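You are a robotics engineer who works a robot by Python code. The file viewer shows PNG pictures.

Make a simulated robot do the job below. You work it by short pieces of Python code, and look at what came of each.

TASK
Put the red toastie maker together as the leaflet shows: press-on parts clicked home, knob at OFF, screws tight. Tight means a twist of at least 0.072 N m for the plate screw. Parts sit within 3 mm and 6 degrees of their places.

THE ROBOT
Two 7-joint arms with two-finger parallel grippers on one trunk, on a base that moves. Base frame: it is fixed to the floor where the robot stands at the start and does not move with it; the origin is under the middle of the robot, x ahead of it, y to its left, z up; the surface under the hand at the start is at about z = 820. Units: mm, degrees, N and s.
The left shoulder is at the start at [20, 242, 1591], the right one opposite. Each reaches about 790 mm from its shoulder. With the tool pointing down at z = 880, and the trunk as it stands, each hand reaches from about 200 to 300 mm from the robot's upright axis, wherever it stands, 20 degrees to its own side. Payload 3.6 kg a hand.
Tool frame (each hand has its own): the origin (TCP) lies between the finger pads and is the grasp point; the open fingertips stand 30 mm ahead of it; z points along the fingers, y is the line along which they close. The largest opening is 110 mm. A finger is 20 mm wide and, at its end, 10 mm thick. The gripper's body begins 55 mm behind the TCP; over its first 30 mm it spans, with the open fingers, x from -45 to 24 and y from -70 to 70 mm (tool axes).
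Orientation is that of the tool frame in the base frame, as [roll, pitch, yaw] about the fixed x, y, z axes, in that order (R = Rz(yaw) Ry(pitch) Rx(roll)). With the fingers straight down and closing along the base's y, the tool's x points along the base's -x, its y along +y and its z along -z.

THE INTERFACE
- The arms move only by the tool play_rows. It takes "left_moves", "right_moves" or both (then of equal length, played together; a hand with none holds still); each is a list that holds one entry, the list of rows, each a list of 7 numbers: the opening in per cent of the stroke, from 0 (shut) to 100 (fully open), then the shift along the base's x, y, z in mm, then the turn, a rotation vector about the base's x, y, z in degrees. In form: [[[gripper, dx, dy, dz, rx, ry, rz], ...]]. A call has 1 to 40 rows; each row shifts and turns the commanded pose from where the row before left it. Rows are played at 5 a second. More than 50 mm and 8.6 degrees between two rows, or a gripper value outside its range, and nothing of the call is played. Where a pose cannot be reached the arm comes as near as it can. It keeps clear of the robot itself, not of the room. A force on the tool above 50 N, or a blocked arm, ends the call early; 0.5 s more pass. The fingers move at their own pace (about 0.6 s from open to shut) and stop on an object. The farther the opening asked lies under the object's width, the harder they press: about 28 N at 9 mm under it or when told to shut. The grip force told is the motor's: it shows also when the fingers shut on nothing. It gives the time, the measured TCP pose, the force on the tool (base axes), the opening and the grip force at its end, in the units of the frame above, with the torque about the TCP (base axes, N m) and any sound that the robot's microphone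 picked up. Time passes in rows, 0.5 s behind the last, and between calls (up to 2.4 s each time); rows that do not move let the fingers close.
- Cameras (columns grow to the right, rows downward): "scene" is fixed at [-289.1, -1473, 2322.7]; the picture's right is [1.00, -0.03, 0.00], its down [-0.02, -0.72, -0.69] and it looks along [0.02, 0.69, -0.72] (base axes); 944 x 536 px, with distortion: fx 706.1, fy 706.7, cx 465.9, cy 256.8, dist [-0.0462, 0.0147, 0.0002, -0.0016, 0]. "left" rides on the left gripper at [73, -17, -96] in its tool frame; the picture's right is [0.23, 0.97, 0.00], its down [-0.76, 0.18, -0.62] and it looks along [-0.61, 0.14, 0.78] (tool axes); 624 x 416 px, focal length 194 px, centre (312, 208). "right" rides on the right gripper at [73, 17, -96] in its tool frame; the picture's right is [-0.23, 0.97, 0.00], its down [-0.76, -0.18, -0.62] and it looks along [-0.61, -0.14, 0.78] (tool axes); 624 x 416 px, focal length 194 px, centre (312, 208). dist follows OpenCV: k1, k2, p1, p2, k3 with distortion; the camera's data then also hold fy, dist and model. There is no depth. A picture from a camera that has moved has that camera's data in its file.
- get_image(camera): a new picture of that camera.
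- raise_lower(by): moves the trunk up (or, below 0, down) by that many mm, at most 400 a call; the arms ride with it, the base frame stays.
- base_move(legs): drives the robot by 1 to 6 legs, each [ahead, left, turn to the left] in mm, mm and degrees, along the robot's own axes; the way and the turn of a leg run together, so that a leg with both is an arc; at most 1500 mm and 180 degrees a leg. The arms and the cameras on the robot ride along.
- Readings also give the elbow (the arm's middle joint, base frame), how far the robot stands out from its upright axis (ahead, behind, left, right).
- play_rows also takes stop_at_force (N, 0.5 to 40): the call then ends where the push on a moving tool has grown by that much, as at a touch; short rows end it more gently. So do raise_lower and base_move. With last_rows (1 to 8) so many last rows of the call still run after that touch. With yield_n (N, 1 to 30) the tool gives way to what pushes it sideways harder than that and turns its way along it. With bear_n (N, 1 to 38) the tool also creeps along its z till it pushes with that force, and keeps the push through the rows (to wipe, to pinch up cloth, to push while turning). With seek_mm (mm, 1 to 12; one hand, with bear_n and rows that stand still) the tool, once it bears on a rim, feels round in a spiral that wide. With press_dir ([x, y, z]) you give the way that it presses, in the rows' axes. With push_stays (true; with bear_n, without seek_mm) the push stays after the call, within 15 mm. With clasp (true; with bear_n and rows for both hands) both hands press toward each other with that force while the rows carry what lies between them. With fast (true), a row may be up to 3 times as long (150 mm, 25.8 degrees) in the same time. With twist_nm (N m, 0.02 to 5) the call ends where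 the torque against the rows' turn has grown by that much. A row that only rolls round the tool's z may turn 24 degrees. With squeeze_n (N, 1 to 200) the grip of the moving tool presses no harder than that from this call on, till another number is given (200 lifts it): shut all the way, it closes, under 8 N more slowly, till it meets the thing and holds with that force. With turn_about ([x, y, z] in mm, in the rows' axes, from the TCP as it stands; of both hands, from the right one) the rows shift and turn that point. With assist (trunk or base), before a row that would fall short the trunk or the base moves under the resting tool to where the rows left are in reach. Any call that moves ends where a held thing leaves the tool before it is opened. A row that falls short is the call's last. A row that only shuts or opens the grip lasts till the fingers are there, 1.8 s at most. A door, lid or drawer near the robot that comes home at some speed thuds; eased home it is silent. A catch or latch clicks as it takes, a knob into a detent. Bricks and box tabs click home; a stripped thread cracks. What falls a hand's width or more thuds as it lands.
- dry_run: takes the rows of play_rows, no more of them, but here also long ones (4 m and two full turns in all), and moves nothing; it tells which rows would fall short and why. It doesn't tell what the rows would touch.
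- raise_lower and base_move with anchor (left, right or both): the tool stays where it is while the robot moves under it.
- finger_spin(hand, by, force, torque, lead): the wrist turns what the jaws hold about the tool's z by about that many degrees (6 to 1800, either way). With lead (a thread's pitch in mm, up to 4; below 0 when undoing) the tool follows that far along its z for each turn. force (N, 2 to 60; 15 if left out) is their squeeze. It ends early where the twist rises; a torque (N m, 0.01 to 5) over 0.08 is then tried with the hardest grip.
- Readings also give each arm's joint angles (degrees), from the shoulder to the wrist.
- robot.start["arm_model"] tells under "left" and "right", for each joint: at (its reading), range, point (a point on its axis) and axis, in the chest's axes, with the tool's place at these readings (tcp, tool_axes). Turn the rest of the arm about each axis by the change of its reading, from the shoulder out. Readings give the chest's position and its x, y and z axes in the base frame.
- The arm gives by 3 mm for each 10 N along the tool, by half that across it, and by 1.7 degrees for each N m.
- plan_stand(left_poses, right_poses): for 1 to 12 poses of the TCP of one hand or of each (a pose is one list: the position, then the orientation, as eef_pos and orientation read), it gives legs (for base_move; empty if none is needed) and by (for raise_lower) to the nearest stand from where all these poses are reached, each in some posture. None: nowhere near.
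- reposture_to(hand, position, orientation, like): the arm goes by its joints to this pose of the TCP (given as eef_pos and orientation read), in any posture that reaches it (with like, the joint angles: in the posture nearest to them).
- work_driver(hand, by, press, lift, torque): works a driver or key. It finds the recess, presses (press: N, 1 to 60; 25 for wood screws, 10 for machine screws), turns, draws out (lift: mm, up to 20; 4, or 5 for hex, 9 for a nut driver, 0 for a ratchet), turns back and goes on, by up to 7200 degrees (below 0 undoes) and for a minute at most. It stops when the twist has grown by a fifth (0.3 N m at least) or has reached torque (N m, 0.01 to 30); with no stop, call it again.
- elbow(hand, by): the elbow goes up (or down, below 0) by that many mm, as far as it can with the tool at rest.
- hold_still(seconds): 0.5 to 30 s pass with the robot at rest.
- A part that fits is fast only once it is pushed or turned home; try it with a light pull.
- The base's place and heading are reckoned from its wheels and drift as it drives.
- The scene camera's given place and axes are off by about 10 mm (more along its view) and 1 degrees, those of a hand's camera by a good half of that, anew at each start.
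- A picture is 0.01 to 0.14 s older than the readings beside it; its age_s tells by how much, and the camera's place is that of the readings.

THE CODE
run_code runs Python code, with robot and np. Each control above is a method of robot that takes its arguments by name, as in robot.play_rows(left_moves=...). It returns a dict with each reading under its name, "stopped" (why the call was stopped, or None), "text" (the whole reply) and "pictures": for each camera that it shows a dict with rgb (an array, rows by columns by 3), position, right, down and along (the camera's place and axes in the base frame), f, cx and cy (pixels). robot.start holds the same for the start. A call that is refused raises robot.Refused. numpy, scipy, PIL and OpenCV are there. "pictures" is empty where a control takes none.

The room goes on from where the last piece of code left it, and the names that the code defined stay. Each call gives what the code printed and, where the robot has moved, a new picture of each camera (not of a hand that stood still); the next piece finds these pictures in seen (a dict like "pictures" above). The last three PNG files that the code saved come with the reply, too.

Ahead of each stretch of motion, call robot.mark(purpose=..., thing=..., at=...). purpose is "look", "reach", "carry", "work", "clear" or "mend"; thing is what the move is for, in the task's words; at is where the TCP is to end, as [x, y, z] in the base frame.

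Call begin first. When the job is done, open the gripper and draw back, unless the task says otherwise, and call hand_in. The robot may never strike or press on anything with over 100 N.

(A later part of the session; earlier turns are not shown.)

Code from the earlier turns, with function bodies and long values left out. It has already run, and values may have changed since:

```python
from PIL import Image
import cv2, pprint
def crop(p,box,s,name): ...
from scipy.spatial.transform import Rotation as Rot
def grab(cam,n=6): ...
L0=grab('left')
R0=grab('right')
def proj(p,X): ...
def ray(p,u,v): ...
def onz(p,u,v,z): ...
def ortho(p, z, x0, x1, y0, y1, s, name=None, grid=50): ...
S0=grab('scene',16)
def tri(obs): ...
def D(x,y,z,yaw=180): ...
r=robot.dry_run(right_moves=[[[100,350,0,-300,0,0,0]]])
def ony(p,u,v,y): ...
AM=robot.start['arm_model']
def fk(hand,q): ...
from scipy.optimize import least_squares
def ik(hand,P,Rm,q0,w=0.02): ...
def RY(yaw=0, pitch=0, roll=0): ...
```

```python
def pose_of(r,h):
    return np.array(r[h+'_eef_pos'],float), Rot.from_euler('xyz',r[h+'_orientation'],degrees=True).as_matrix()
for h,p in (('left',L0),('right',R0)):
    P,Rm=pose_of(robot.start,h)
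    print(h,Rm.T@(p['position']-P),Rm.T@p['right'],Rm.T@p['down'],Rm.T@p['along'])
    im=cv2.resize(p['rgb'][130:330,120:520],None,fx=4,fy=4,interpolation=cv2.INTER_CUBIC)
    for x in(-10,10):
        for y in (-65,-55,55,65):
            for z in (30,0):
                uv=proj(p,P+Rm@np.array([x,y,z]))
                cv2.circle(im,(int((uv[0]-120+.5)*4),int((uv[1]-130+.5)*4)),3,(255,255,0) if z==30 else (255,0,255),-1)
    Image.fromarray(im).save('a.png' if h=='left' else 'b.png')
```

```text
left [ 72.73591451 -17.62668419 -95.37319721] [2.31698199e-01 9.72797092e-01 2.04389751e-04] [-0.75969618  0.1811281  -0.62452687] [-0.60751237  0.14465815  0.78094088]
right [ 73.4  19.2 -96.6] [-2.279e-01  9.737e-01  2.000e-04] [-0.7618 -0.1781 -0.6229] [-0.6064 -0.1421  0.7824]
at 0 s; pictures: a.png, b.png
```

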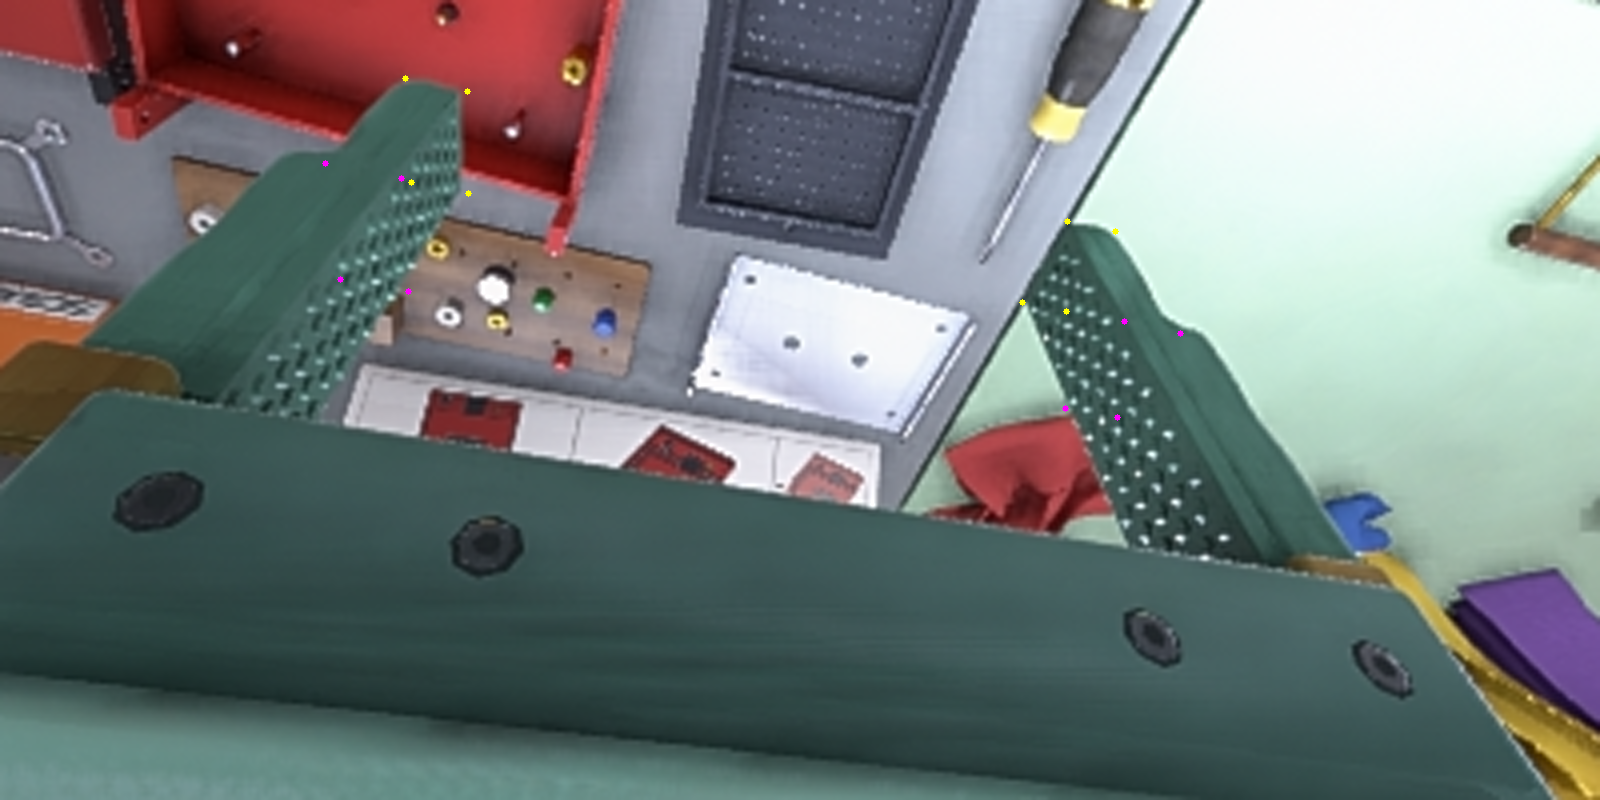

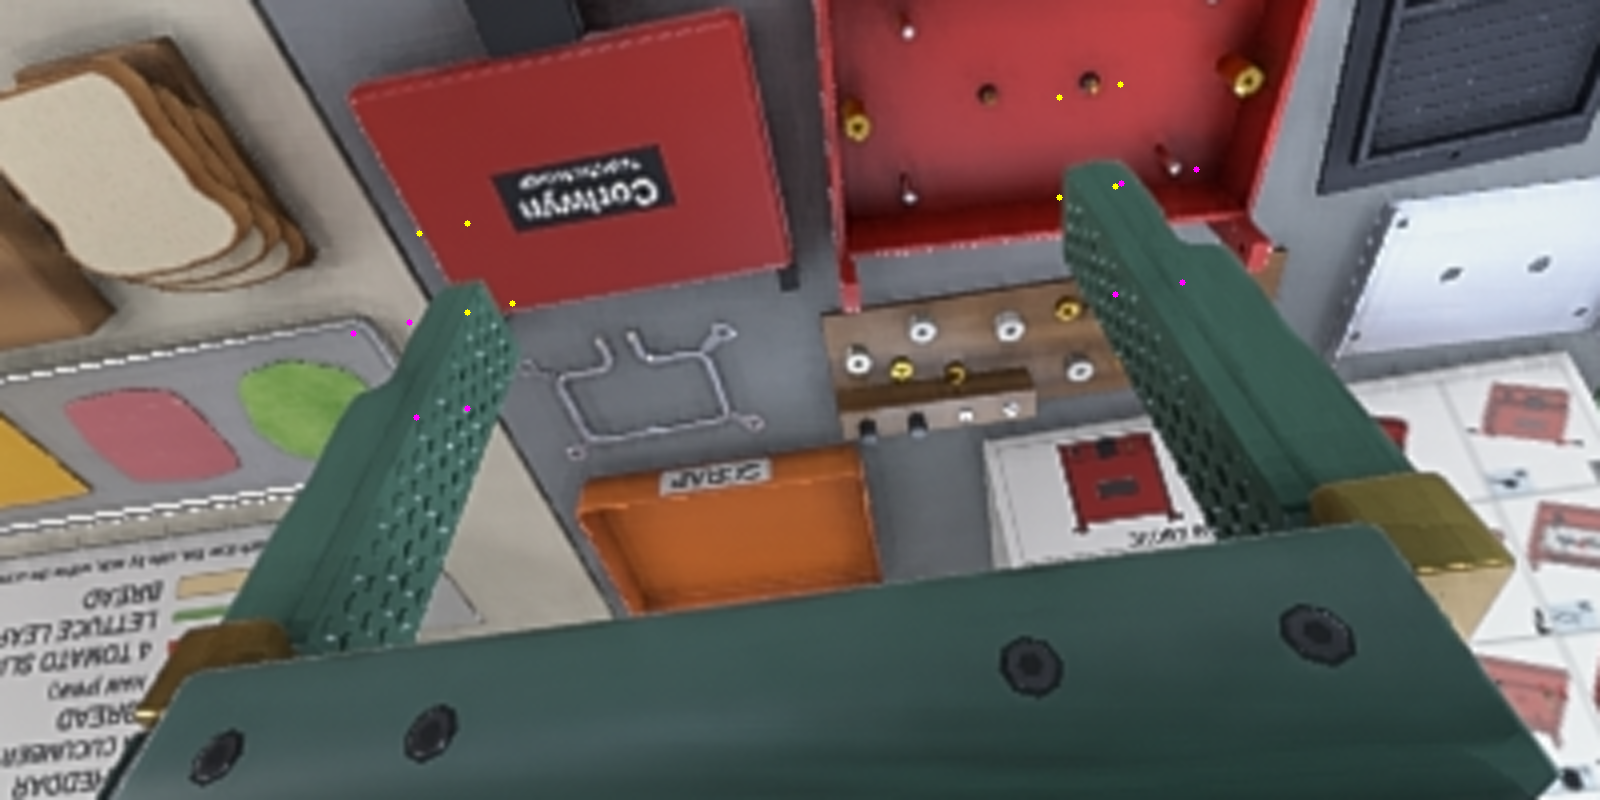

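```python
import pickle
DB=[]; ST={'stand':0,'last':robot.start}
def log(p,cam,r,tag=''):
    e=dict(p); e['cam']=cam; e['stand']=ST['stand']; e['tag']=tag
    if cam!='scene':
        e['P'],e['R']=pose_of(r,cam); e['q']=np.array(r[cam+'_joint angles']); e['w']=r[cam+'_gripper_width']
        e['chest']=np.array(r['chest position']); e['chestR']=np.array(r['chest axes']).T
    e['id']=len(DB); DB.append(e); return e
S0=log(S0,'scene',robot.start,'start'); L0=log(L0,'left',robot.start,'start'); R0=log(R0,'right',robot.start,'start')
def snap(cam,tag='',n=4):
    return log(grab(cam,n),cam,ST['last'],tag)
def show(r,hands=('left','right')):
    ST['last']=r
    print('t',r.get('clock'),'stopped:',r['stopped'])
    for h in hands:
        print(' ',h,r[h+'_eef_pos'],r[h+'_orientation'],'F',r[h+'_force'],'T',r[h+'_wrist_torque'],'w',r[h+'_gripper_width'],'g',r[h+'_grip_force'],'q',r[h+'_joint angles'],'el',r[h+'_elbow'])
    known=['clock','_eef_pos','_orientation','_force','_wrist_torque','_gripper_width','_grip_force','_joint angles','_elbow','trunk travel','robot x, y','stands out','chest position','chest axes']
    for l in r['text'].split('\n'):
        k=l.split(':')[0]
        if not any(k.endswith(s) or k.startswith(s) for s in known): print('  >',l)
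    print('  base',r['robot x, y, heading'],'chest',r['chest position'])
    return r
robot.mark(purpose='reach',thing='toastie maker parts',at=[386,-341,1154])
r=robot.raise_lower(by=-350,anchor='both'); print(r['text']); ST['last']=r
```

```text
clock: 0.9
left_eef_pos: [341.9, 68.5, 1177.0]
left_orientation: [180.0, -0.1, 179.9]
left_force: [-0.7, -0.4, -0.1]
left_wrist_torque: [0.0, -0.01, -0.02]
left_gripper_width: 110.1
left_grip_force: 0.1
left_joint angles: [31.1, 17.6, -58.8, 101.9, 81.8, -128.0, 107.4]
left_elbow: [190.0, 313.8, 1330.1]
right_eef_pos: [326.9, -251.2, 1154.6]
right_orientation: [179.9, 0.0, 180.0]
right_force: [0.1, 0.2, 0.1]
right_wrist_torque: [-0.05, 0.01, 0.0]
right_gripper_width: 109.8
right_grip_force: 0.0
right_joint angles: [-0.1, -4.7, 5.2, 111.2, 51.4, -143.1, 49.4]
right_elbow: [47.1, -217.9, 1270.6]
right hand out of reach, approached as far as the arm can: row 1
trunk travel left (down, up): [-696.0, 67.0]
robot x, y, heading: [-3.0, 0.1, -0.0]
stands out: [397.0, 270.0, 380.0, 320.0]
chest position: [0.6, 1.5, 1583.3]
chest axes: [[1.0, 0.0, -0.0015], [0.0, 1.0, 0.0], [0.0015, 0.0, 1.0]]
at 1 s; pictures: scene
```

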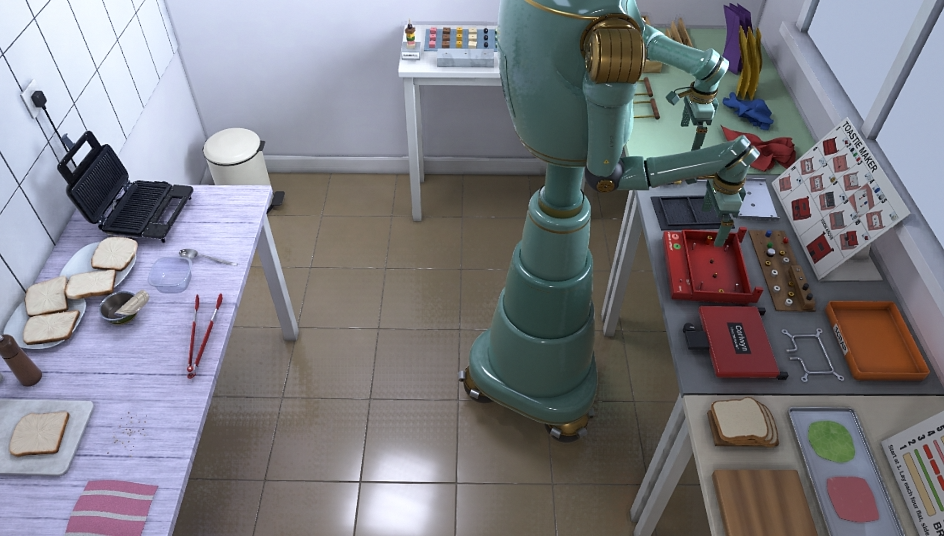

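```python
robot.mark(purpose='reach',thing='toastie maker parts',at=[327,-251,1005])
r=show(robot.raise_lower(by=-150))
r=show(robot.elbow(hand='right',by=70))
```

```text
t 3.3 stopped: None
  left [342.0, 68.7, 1028.7] [180.0, -0.1, 179.9] F [0.7, -0.1, -1.1] T [-0.02, -0.03, -0.01] w 110.1 g 0.1 q [46.4, 23.6, -77.4, 103.2, 85.9, -112.1, 111.0] el [241.5, 340.5, 1227.9]
  right [326.3, -250.1, 1007.2] [-180.0, 0.0, 180.0] F [-0.3, 0.0, -0.6] T [-0.01, -0.01, -0.02] w 109.8 g 0.0 q [-0.2, -3.7, 4.3, 112.4, 53.3, -144.2, 51.4] el [50.7, -224.9, 1118.2]
  base [-3.0, 0.1, -0.0] chest [6.3, 0.2, 1433.4]
t 4.9 stopped: None
  left [342.0, 68.4, 1028.2] [180.0, -0.1, 179.9] F [-0.1, -0.3, 0.4] T [-0.01, -0.01, -0.02] w 110.1 g 0.1 q [46.3, 23.5, -77.4, 103.1, 85.7, -112.0, 110.8] el [241.5, 340.5, 1227.9]
  right [326.1, -250.0, 1006.7] [-179.9, 0.0, 180.0] F [0.2, 1.1, -0.4] T [0.0, 0.02, -0.01] w 109.8 g 0.0 q [12.9, 40.2, -36.9, 112.3, 78.2, -116.7, 81.3] el [101.5, -430.0, 1191.9]
  base [-3.0, 0.1, -0.0] chest [6.4, 0.1, 1433.9]
at 5 s; pictures: scene, right, left
```

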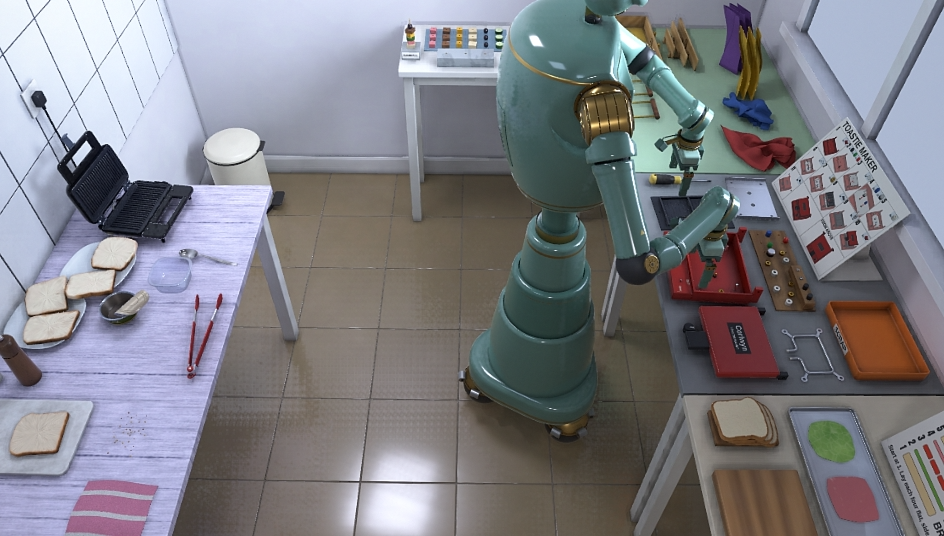

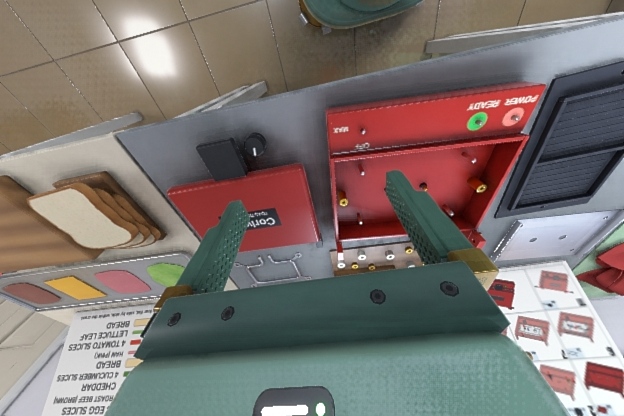

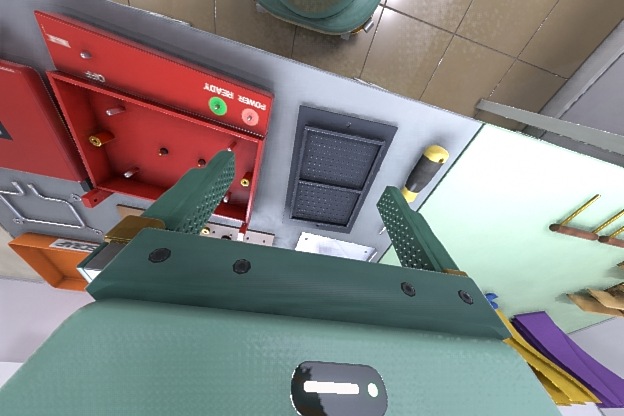

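```python
L1=snap('left','hover0'); R1=snap('right','hover0'); S1=snap('scene','hover0')
robot.mark(purpose='reach',thing='toastie maker parts',at=[326,-250,1007])
r=show(robot.raise_lower(by=-190,anchor='both'))
```

```text
t 8.2 stopped: None
  left [341.9, 68.3, 1028.5] [180.0, -0.1, 179.9] F [0.0, 0.6, 0.4] T [0.01, 0.01, 0.02] w 110.1 g 0.0 q [79.3, 26.1, -78.6, 123.8, 124.7, -126.7, 140.2] el [336.3, 350.6, 1166.7]
  right [325.9, -250.6, 1007.0] [-180.0, 0.0, 180.0] F [-0.2, -0.6, -0.2] T [-0.02, -0.01, 0.03] w 109.8 g 0.1 q [45.9, 57.3, -44.4, 137.1, 126.0, -138.3, 119.5] el [192.1, -492.1, 1114.7]
  base [-3.0, 0.1, -0.0] chest [35.4, 1.2, 1244.9]
at 8 s; pictures: scene
```

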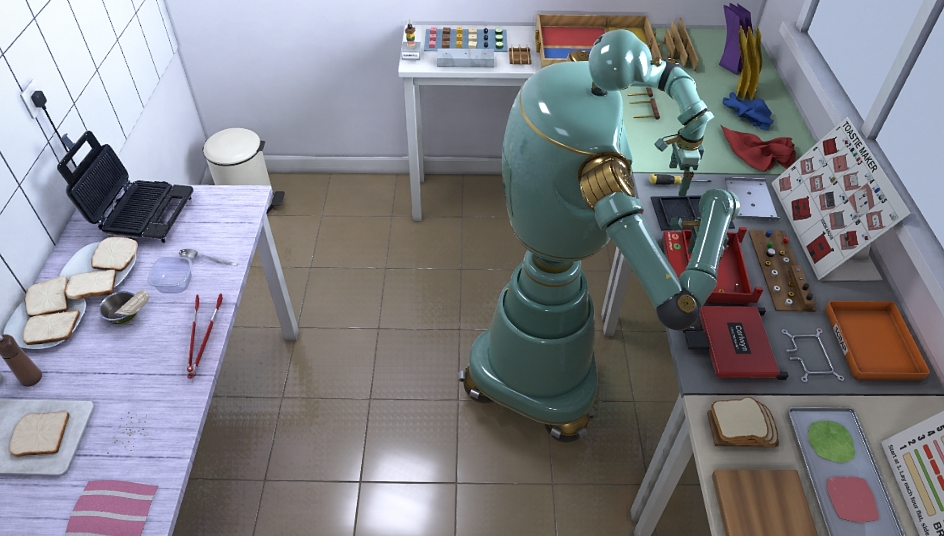

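```python
from scipy.spatial.transform import Slerp
print(ST['last']['chest axes'])
GR={'left':100.,'right':100.}
def cur(h): return pose_of(ST['last'],h)
def plan(h,wps,grip=None,v=42,w=7.5,blend=0.35,start=None,n=None,gspan=(0,1)):
    """wps: list of (pos,R or None). Smooth path with rounded corners, eased ends -> rows"""
    P0,R0_=start if start is not None else cur(h)
    Ps=[np.array(P0,float)];Rs=[R0_]
    for p,R in wps:
        Ps.append(np.array(p,float) if p is not None else Ps[-1]); Rs.append(R if R is not None else Rs[-1])
    segs=[max(np.linalg.norm(Ps[i+1]-Ps[i])/v,np.degrees(Rot.from_matrix(Rs[i+1]@Rs[i].T).magnitude())/w,1e-3) for i in range(len(wps))]
    T=np.r_[0,np.cumsum(segs)]; sl=Slerp(T,Rot.from_matrix(np.array(Rs)))
    Ps=np.array(Ps)
    def lin(t): return np.array([np.interp(t,T,Ps[:,k]) for k in range(3)])
    def pos(t):
        for i in range(1,len(T)-1):
            b=min(blend*segs[i-1],blend*segs[i],1.5)
            if abs(t-T[i])<b:
                s=(t-T[i]+b)/(2*b); return (1-s)**2*lin(T[i]-b)+2*s*(1-s)*Ps[i]+s*s*lin(T[i]+b)
        return lin(t)
    if n is None: n=max(1,int(np.ceil(T[-1]+(1.2 if T[-1]>1.0 else 0))))
    wt=np.ones(n)
    if n>=3: wt[0]=0.5; wt[-1]=0.35
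    ts=np.r_[0,np.cumsum(wt)]/wt.sum()*T[-1]; ts[-1]=T[-1]
    g0=GR[h]; g1=g0 if grip is None else grip
    rows=[]
    for i in range(n):
        s=np.clip(((i+1)/n-gspan[0])/(gspan[1]-gspan[0]),0,1)
        dr=(sl(ts[i+1])*sl(ts[i]).inv()).as_rotvec(degrees=True)
        rows.append([float(g0+(g1-g0)*s)]+[float(a) for a in pos(ts[i+1])-pos(ts[i])]+[float(a) for a in dr])
    return rows
def play(left=None,right=None,dry=False,quiet=False,**kw):
    if left is not None and right is not None:
        n=max(len(left),len(right))
        left=left+[[left[-1][0]]+[0.]*6]*(n-len(left)); right=right+[[right[-1][0]]+[0.]*6]*(n-len(right))
    a={}
    if left is not None: a['left_moves']=[left]
    if right is not None: a['right_moves']=[right]
    if dry:
        r=robot.dry_run(**a); print('dry:',r['text']); return r
    r=robot.play_rows(**a,**kw)
    if left is not None: GR['left']=left[-1][0]
    if right is not None: GR['right']=right[-1][0]
    ST['last']=r
    if not quiet: show(r,[h for h,x in (('left',left),('right',right)) if x is not None])
    return r
def base(legs,**kw):
    r=robot.base_move(legs=legs,**kw); ST['stand']+=1; return show(r)
robot.mark(purpose='reach',thing='knob',at=[326,-335,1007])
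r=base([[0,-85,0]])
rows=plan('left',[((700,45,1065),RY(0,40))])
print(len(rows)); play(left=rows,dry=True)
```

```text
[[0.995, 0.0, -0.1002], [0.0, 1.0, 0.0001], [0.1002, -0.0001, 0.995]]
t 10.0 stopped: None
  left [343.0, -15.1, 1026.7] [180.0, -0.2, 179.9] F [-0.8, -0.1, -0.1] T [0.0, 0.03, 0.02] w 110.1 g 0.0 q [79.2, 26.1, -78.6, 123.8, 124.7, -126.7, 140.1] el [338.7, 268.8, 1165.9]
  right [326.1, -333.8, 1004.3] [-180.0, -0.1, 179.9] F [-0.2, 0.6, 0.5] T [-0.01, 0.02, -0.01] w 109.8 g 0.0 q [45.8, 57.2, -44.4, 137.1, 125.9, -138.3, 119.5] el [192.3, -577.7, 1117.7]
  base [-1.5, -80.3, 0.0] chest [36.7, -83.1, 1245.5]
10
dry: every row is in reach
at 10 s; pictures: scene, right, left
```

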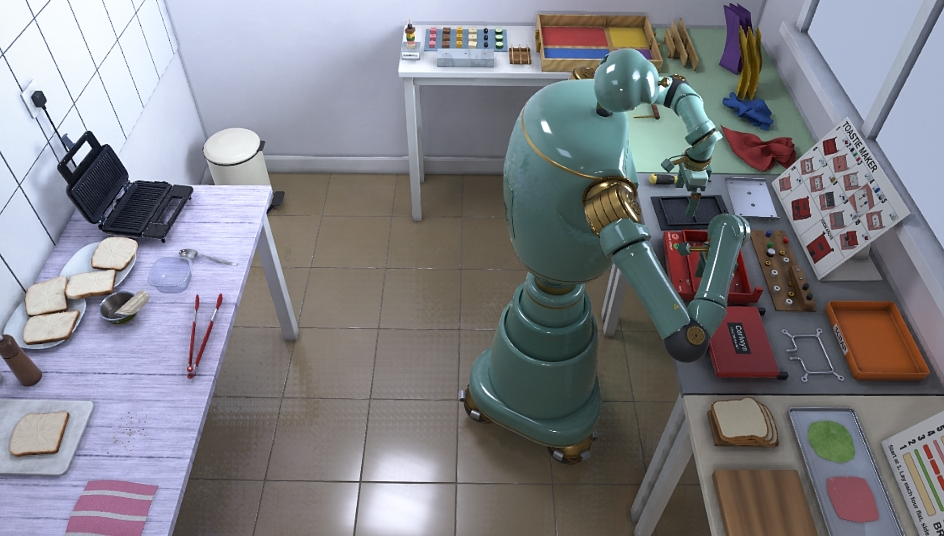

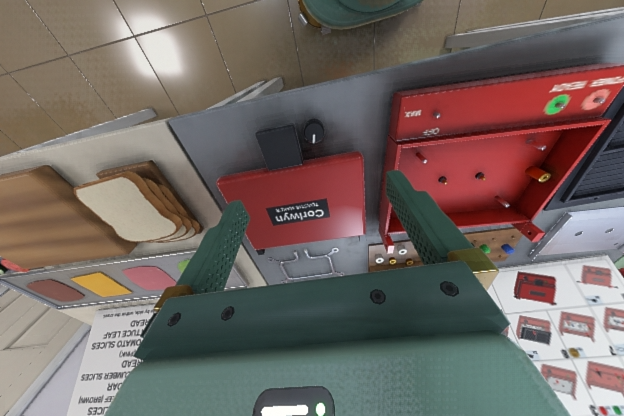

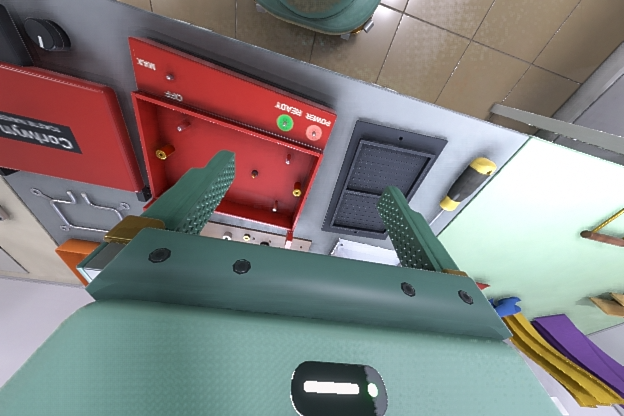

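```python
L2=snap('left','standA'); R2=snap('right','standA')
rows=plan('left',[((750,55,1055),RY(0,48))],grip=30)
r=play(left=rows,dry=True)
if 'every row' in r['text']:
    robot.mark(purpose='look',thing='leaflet',at=[750,55,1055])
    play(left=rows)
    L3=snap('left','leaflet',8)
    def leaflet(p,name,s=3.2,y0=-190,y1=280):
        O=np.array([750,0,820.]); U=np.array([155,0,261.]); U/=np.linalg.norm(U)
        ss=310-np.arange(int(320*s))/s; ys=y1-np.arange(int((y1-y0)*s))/s
        Sg,Y=np.meshgrid(ss,ys,indexing='ij')
        X=O+Sg[...,None]*U+Y[...,None]*np.array([0,1,0])
        uv=proj(p,X).astype(np.float32)
        im=cv2.remap(p['rgb'],uv[...,0],uv[...,1],cv2.INTER_LANCZOS4); Image.fromarray(im).save(name); return im
    leaflet(L3,'a.png')
```

```text
dry: every row is in reach
t 13.6 stopped: None
  left [748.9, 52.3, 1055.7] [-179.9, 48.1, -179.8] F [-0.9, 0.0, -0.5] T [0.01, -0.01, -0.04] w 33.0 g 0.1 q [76.6, 11.1, -59.0, 52.8, 48.6, -69.9, 59.5] el [355.3, 192.6, 1155.5]
  > left joints allow a turn about the tool's z of: [240.0, -160.0]
  base [-1.5, -80.1, 0.0] chest [36.9, -83.3, 1245.3]
at 14 s; pictures: scene, left, a.png
```

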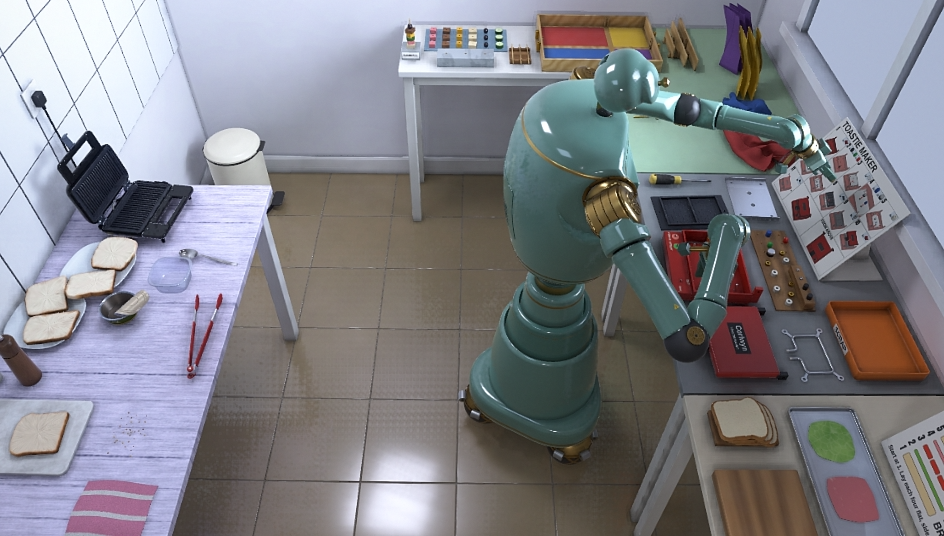

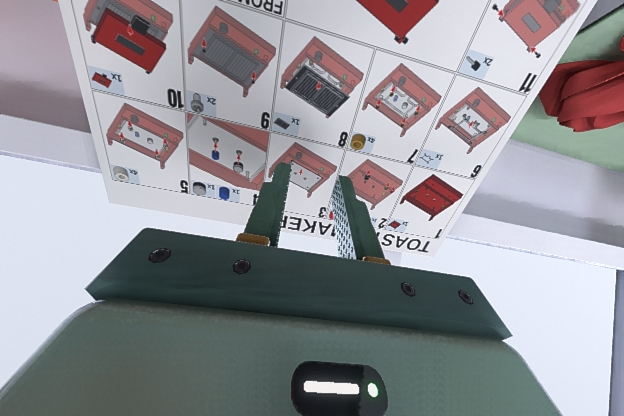

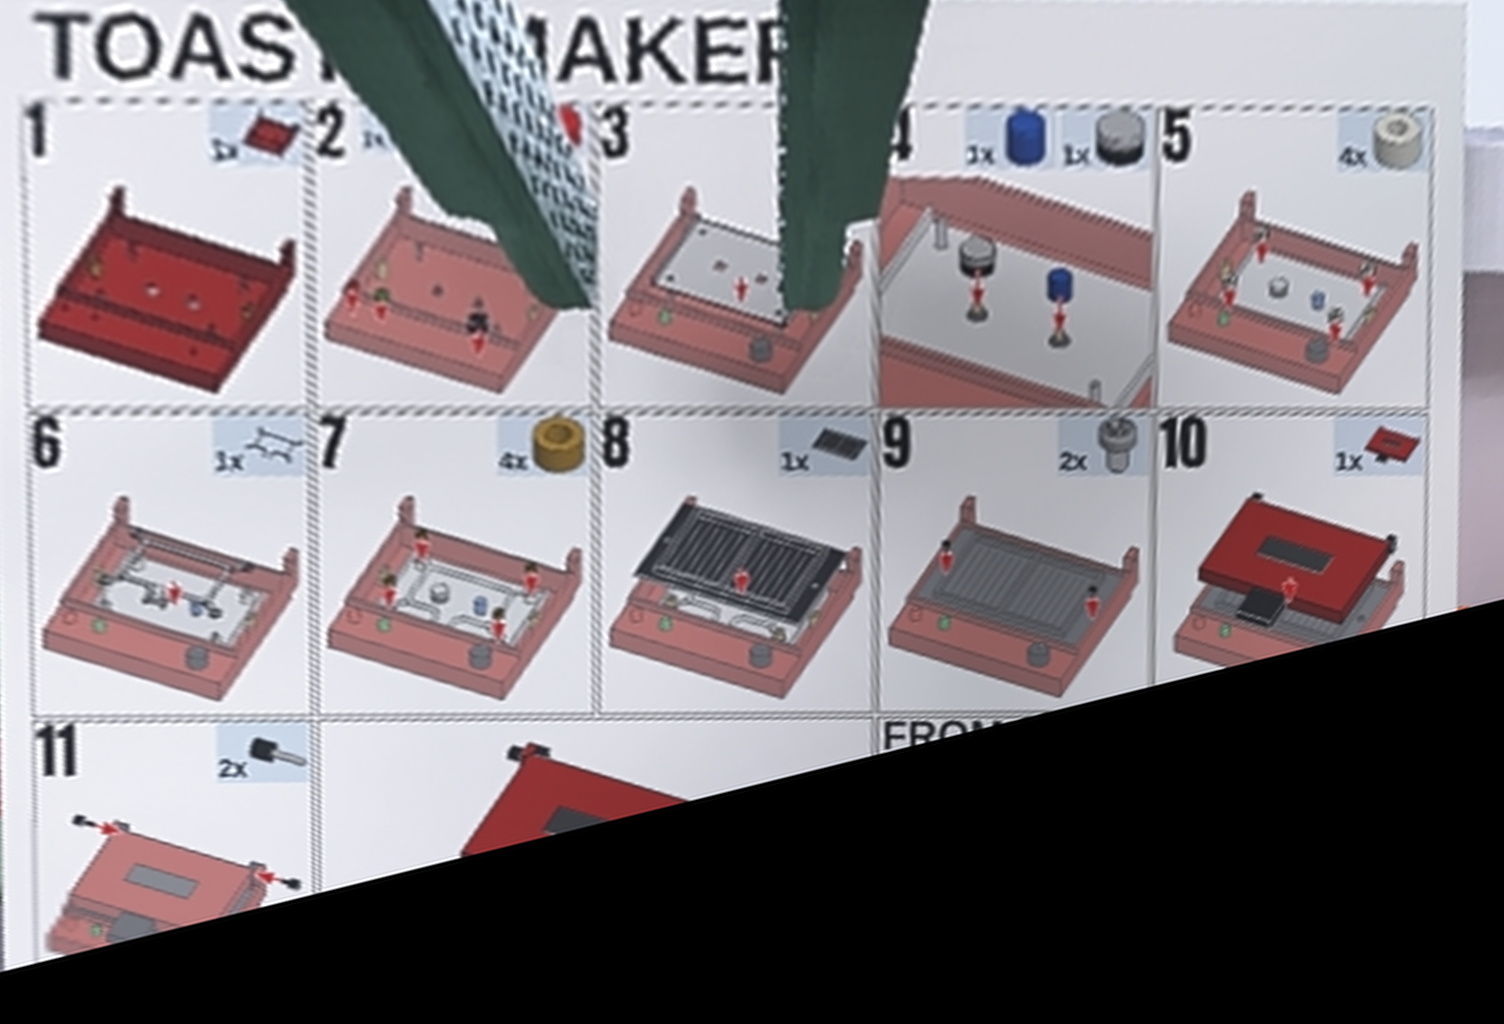

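```python
im=leaflet(L3,'c.png',s=6.4)
Image.fromarray(im[800:1440,40:1760]).save('a.png')
Image.fromarray(im[190:830,1200:2900]).save('b.png')
Image.fromarray(im[800:1440,1200:2900]).save('c.png')
```

```text
at 14 s; pictures: a.png, b.png, c.png
```

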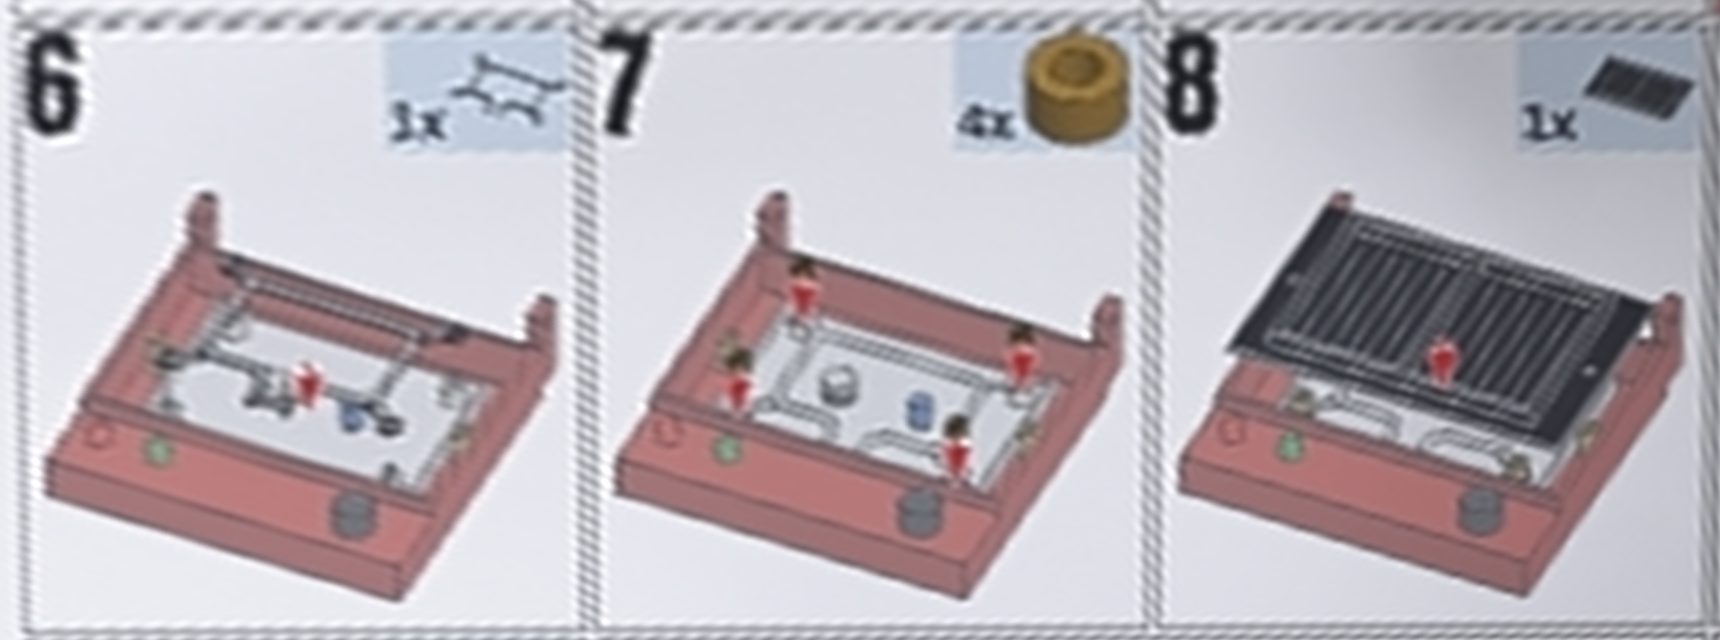

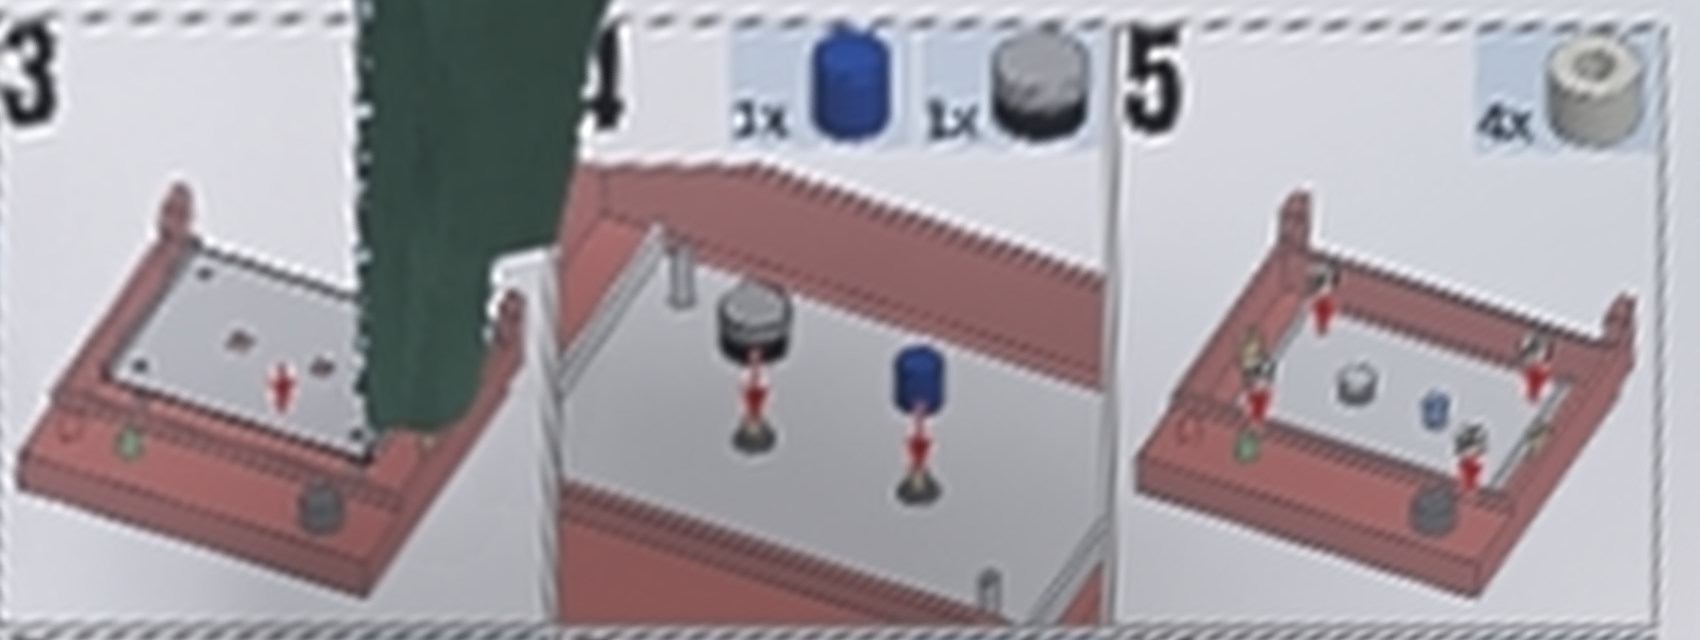

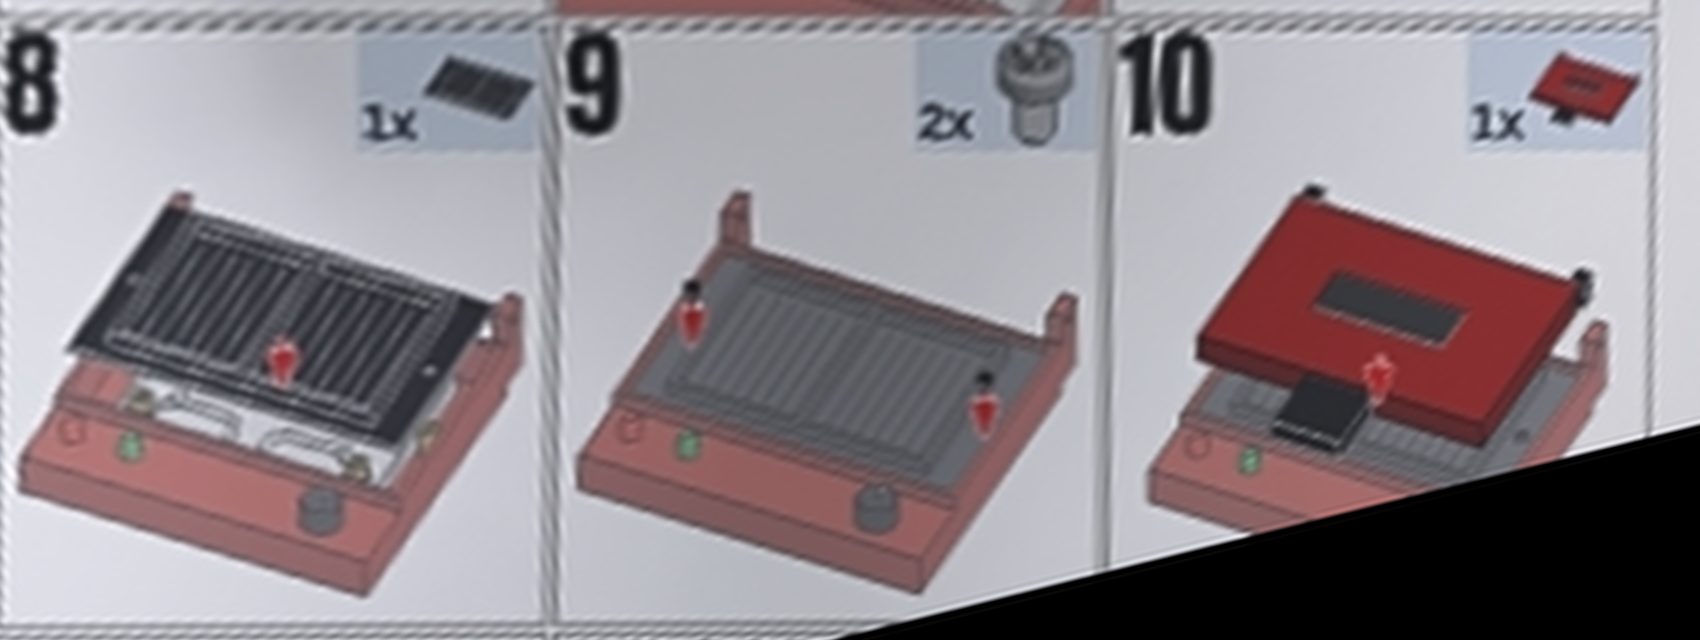

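```python
NOM={}
for h,s in (('left',-1),('right',1)):
    al=np.array([-0.6064,-0.1425*s,0.7823]); al/=np.linalg.norm(al)
    rt=np.array([-0.2288*s,0.9735,0]); rt-=al*(rt@al); rt/=np.linalg.norm(rt)
    dn=np.cross(al,rt)
    NOM[h]=(np.array([73,17.*s,-96]),np.stack([rt,dn,al],1))
# compare stated camera pose with eef reading over all stored pictures
for e in DB:
    if e['cam']!='scene':
        Rc=np.stack([e['right'],e['down'],e['along']],1)
        print(e['id'],e['cam'],(e['R'].T@(e['position']-e['P'])).round(1),Rot.from_matrix(e['R'].T@Rc@NOM[e['cam']][1].T).as_rotvec(degrees=True).round(2), (e['chest']+e['chestR']@fk(e['cam'],e['q'])[0]-e['P']).round(1))
HE={h:np.zeros(6) for h in NOM}
F=194.1
def he(h,x=None):
    x=HE[h] if x is None else x
    return NOM[h][0]+x[:3], Rot.from_rotvec(x[3:],degrees=True).as_matrix()@NOM[h][1]
def ptool(h,X,x=None):
    c,R=he(h,x); d=(np.asarray(X,float)-c)@R
    return np.stack([312+F*d[...,0]/d[...,2],208+F*d[...,1]/d[...,2]],-1)
def zoom(rgb,u,v,rx,ry,s,marks=(),name=None,tick=5):
    # crop centred on (u,v), labelled in picture px
    u0,v0=int(round(u-rx)),int(round(v-ry))
    xs=(u0+(np.arange(int(2*rx*s))+.5)/s-.5).astype(np.float32); ys=(v0+(np.arange(int(2*ry*s))+.5)/s-.5).astype(np.float32)
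    X,Y=np.meshgrid(xs,ys); im=cv2.remap(rgb,X,Y,cv2.INTER_CUBIC)
    tf=lambda p:(int(round(((p[0]-u0+.5)*s-.5)*16)),int(round(((p[1]-v0+.5)*s-.5)*16)))
    for a in range(-(-u0//tick)*tick,u0+int(2*rx),tick):
        c=int((a-u0+.5)*s); cv2.line(im,(c,0),(c,8),(255,255,0),1)
        if a%(2*tick)==0: cv2.putText(im,str(a),(c-12,20),0,0.4,(255,255,0),1)
    for a in range(-(-v0//tick)*tick,v0+int(2*ry),tick):
        c=int((a-v0+.5)*s); cv2.line(im,(0,c),(8,c),(255,255,0),1)
        if a%(2*tick)==0: cv2.putText(im,str(a),(10,c+4),0,0.4,(255,255,0),1)
    for m,col in marks:
        m=np.atleast_2d(m)
        if len(m)==1: cv2.circle(im,tf(m[0]),32,col,-1,cv2.LINE_AA,4)
        else: cv2.polylines(im,[np.array([tf(p) for p in m],np.int32)],False,col,1,cv2.LINE_AA,4)
    if name: Image.fromarray(im).save(name)
    return im
def save(ims,name,cols=None):
    cols=cols or len(ims); H=max(i.shape[0] for i in ims); W=max(i.shape[1] for i in ims)
    rows=-(-len(ims)//cols); out=np.zeros((H*rows,W*cols,3),np.uint8)
    for k,i in enumerate(ims): out[(k//cols)*H:(k//cols)*H+i.shape[0],(k%cols)*W:(k%cols)*W+i.shape[1]]=i
    Image.fromarray(out).save(name)
save([zoom(L1['rgb'],222,172,25,30,10),zoom(L1['rgb'],395,205,25,30,10),zoom(L3['rgb'],280,182,25,30,10),zoom(L3['rgb'],345,192,25,30,10),zoom(R2['rgb'],235,220,25,30,10),zoom(R2['rgb'],400,190,25,30,10)],'a.png',3)
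```

```text
1 left [ 72.7 -17.6 -95.4] [-0.02 -0.12 -0.17] [-0.9 -0.1  0.7]
2 right [ 73.4  19.2 -96.6] [ 0.01  0.01 -0.05] [-0.4  1.4  1.2]
3 left [ 74.1 -18.  -94.9] [-0.03 -0.07 -0.02] [-0.2 -0.   1.2]
4 right [ 72.4  18.8 -94.9] [ 0.03 -0.05 -0.06] [1.1 0.6 0.4]
6 left [ 74.7 -17.2 -97.4] [ 0.02 -0.16  0.05] [-1.9  0.3  1. ]
7 right [ 73.3  17.2 -96.5] [ 0.09 -0.07 -0.05] [0.2 0.6 1.9]
8 left [ 72.2 -16.3 -97. ] [-0.13 -0.05  0.1 ] [-0.7  1.4  0.9]
at 14 s; pictures: a.png
```

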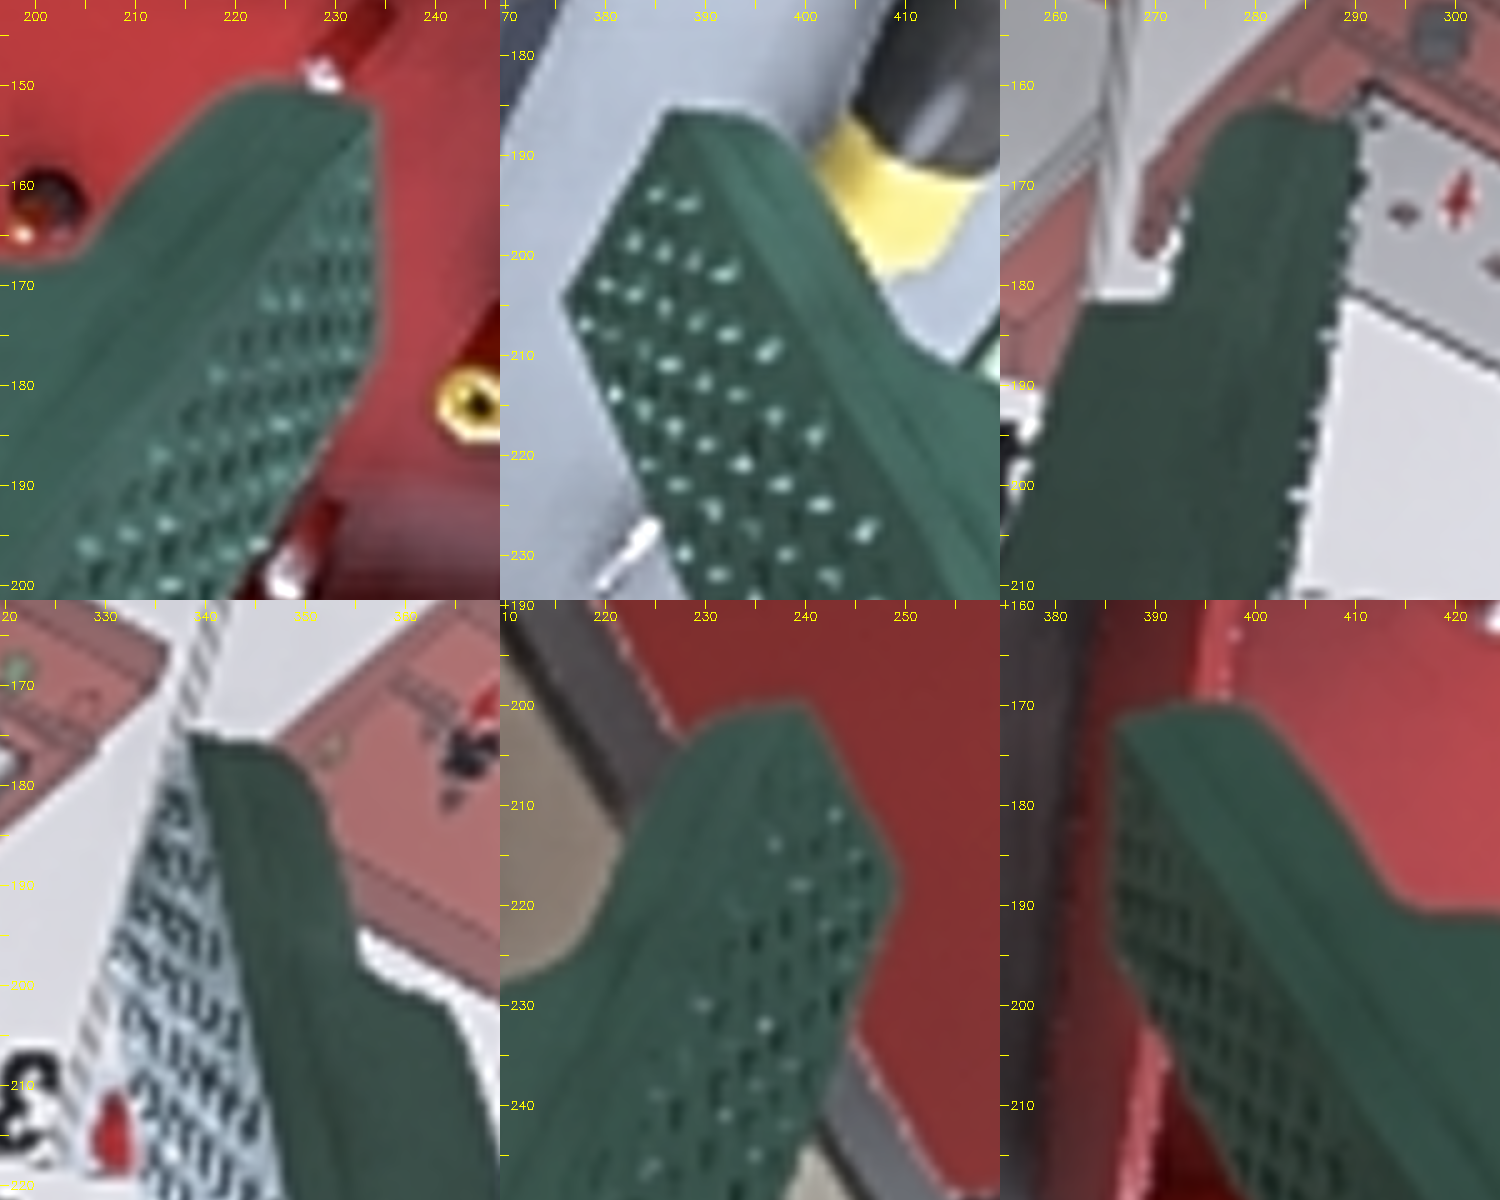

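```python
def darkc(rgb,u,v,r=13):
    g=cv2.resize(rgb[int(v)-r:int(v)+r+1,int(u)-r:int(u)+r+1].astype(np.float32),None,fx=4,fy=4,interpolation=cv2.INTER_CUBIC)
    s=g[...,1]-0.5*(g[...,0]+g[...,2])+0.3*g[...,1]
    bg=np.median(np.r_[s[0],s[-1],s[:,0],s[:,-1]]); fg=np.percentile(s,8)
    m=(s<(bg+fg)/2).astype(np.uint8)
    cs,_=cv2.findContours(m,cv2.RETR_EXTERNAL,cv2.CHAIN_APPROX_NONE); c=max(cs,key=cv2.contourArea)
    M=cv2.moments(cv2.convexHull(c)); return np.array([int(u)-r+(M['m10']/M['m00']+.5)/4-.5,int(v)-r+(M['m01']/M['m00']+.5)/4-.5])
SCR={'left':[darkc(L1['rgb'],x/4+119.5,y/4+129.5) for x,y in [(158,502),(487,546),(1152,637),(1383,668)]],
     'right':[darkc(R1['rgb'],x/4+119.5,y/4+129.5) for x,y in [(217,757),(431,733),(1031,667),(1318,634)]]}
print(SCR)
FING=[('left',(1,-1,110.1),(234.3,152.3)),('left',(-1,-1,110.1),(234.7,178.3)),('left',(1,1,110.1),(386.3,185.0)),('left',(-1,1,110.1),(375.5,204.3)),
('left',(1,-1,33),(290.3,163.8)),('left',(1,1,33),(338.3,174.5)),
('right',(1,-1,109.8),(240.2,199.2)),('right',(-1,-1,109.8),(249.8,217.8)),('right',(1,1,109.8),(385.6,171.3)),('right',(-1,1,109.8),(385.4,194.8))]
def toolres(xl,xr,g):
    hw,xs,zs,a,b,dw,zt=g; res=[]
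    X={'left':xl,'right':xr}
    for h,(sx,sy,w),uv in FING: res+=list((ptool(h,[sx*hw,sy*(w/2+dw),zt],X[h])-uv)/0.4)
    for h in X:
        for y,uv in zip((-a,-b,b,a),SCR[h]): res+=list((ptool(h,[xs,y,zs],X[h])-uv)/0.3)
    res+=[(hw-9.5)/1,(xs-24)/3,dw/0.3,(zt-30)/0.5]
    for x in (xl,xr): res+=list(x[:3]/7)+list(x[3:]/1.0)
    return np.array(res)
s=least_squares(lambda x:toolres(x[:6],x[6:12],x[12:]),np.r_[np.zeros(12),9.5,24,-65,50,25,0,30])
print(s.x.round(2)); print(s.fun.round(1))
print(np.sqrt(np.diag(np.linalg.inv(s.jac.T@s.jac))).round(2))
HE['left']=s.x[:6].copy(); HE['right']=s.x[6:12].copy(); GG=s.x[12:].copy()
```

```text
{'left': [array([159.22741973, 254.98512852]), array([241.18598564, 266.29636554]), array([407.65131579, 288.9595992 ]), array([465.235381  , 296.89847078])], 'right': [array([173.91768882, 319.04911853]), array([227.28225309, 313.06182485]), array([377.37646992, 296.36571404]), array([448.91469674, 288.41487074])]}
[-1.510e+00  7.600e-01  1.400e-01  2.000e-01  4.200e-01  3.000e-02
  1.120e+01  1.400e-01  1.640e+00 -4.900e-01  4.700e-01 -1.040e+00
  9.940e+00  2.393e+01 -6.457e+01  4.492e+01  2.465e+01  6.700e-01
  2.999e+01]
[-0.  -0.5 -0.2 -1.8  1.  -0.4 -0.   2.5  1.6  1.2 -1.3 -0.4 -0.1 -0.2
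  1.4  0.3  0.4  0.7 -0.3 -1.2 -0.1  0.7 -0.2  0.  -0.2 -0.3  0.1 -0.7
 -0.8  0.1  0.5  0.1  0.5 -0.  -0.6  0.   0.4 -0.   2.2 -0.  -0.2  0.1
  0.   0.2  0.4  0.   1.6  0.   0.2 -0.5  0.5 -1. ]
[1.29 0.34 1.04 0.09 0.57 0.12 1.29 0.39 1.13 0.09 0.58 0.15 0.13 1.1
 0.78 0.52 0.3  0.21 0.5 ]
at 14 s; pictures: none, as the robot has not moved
```

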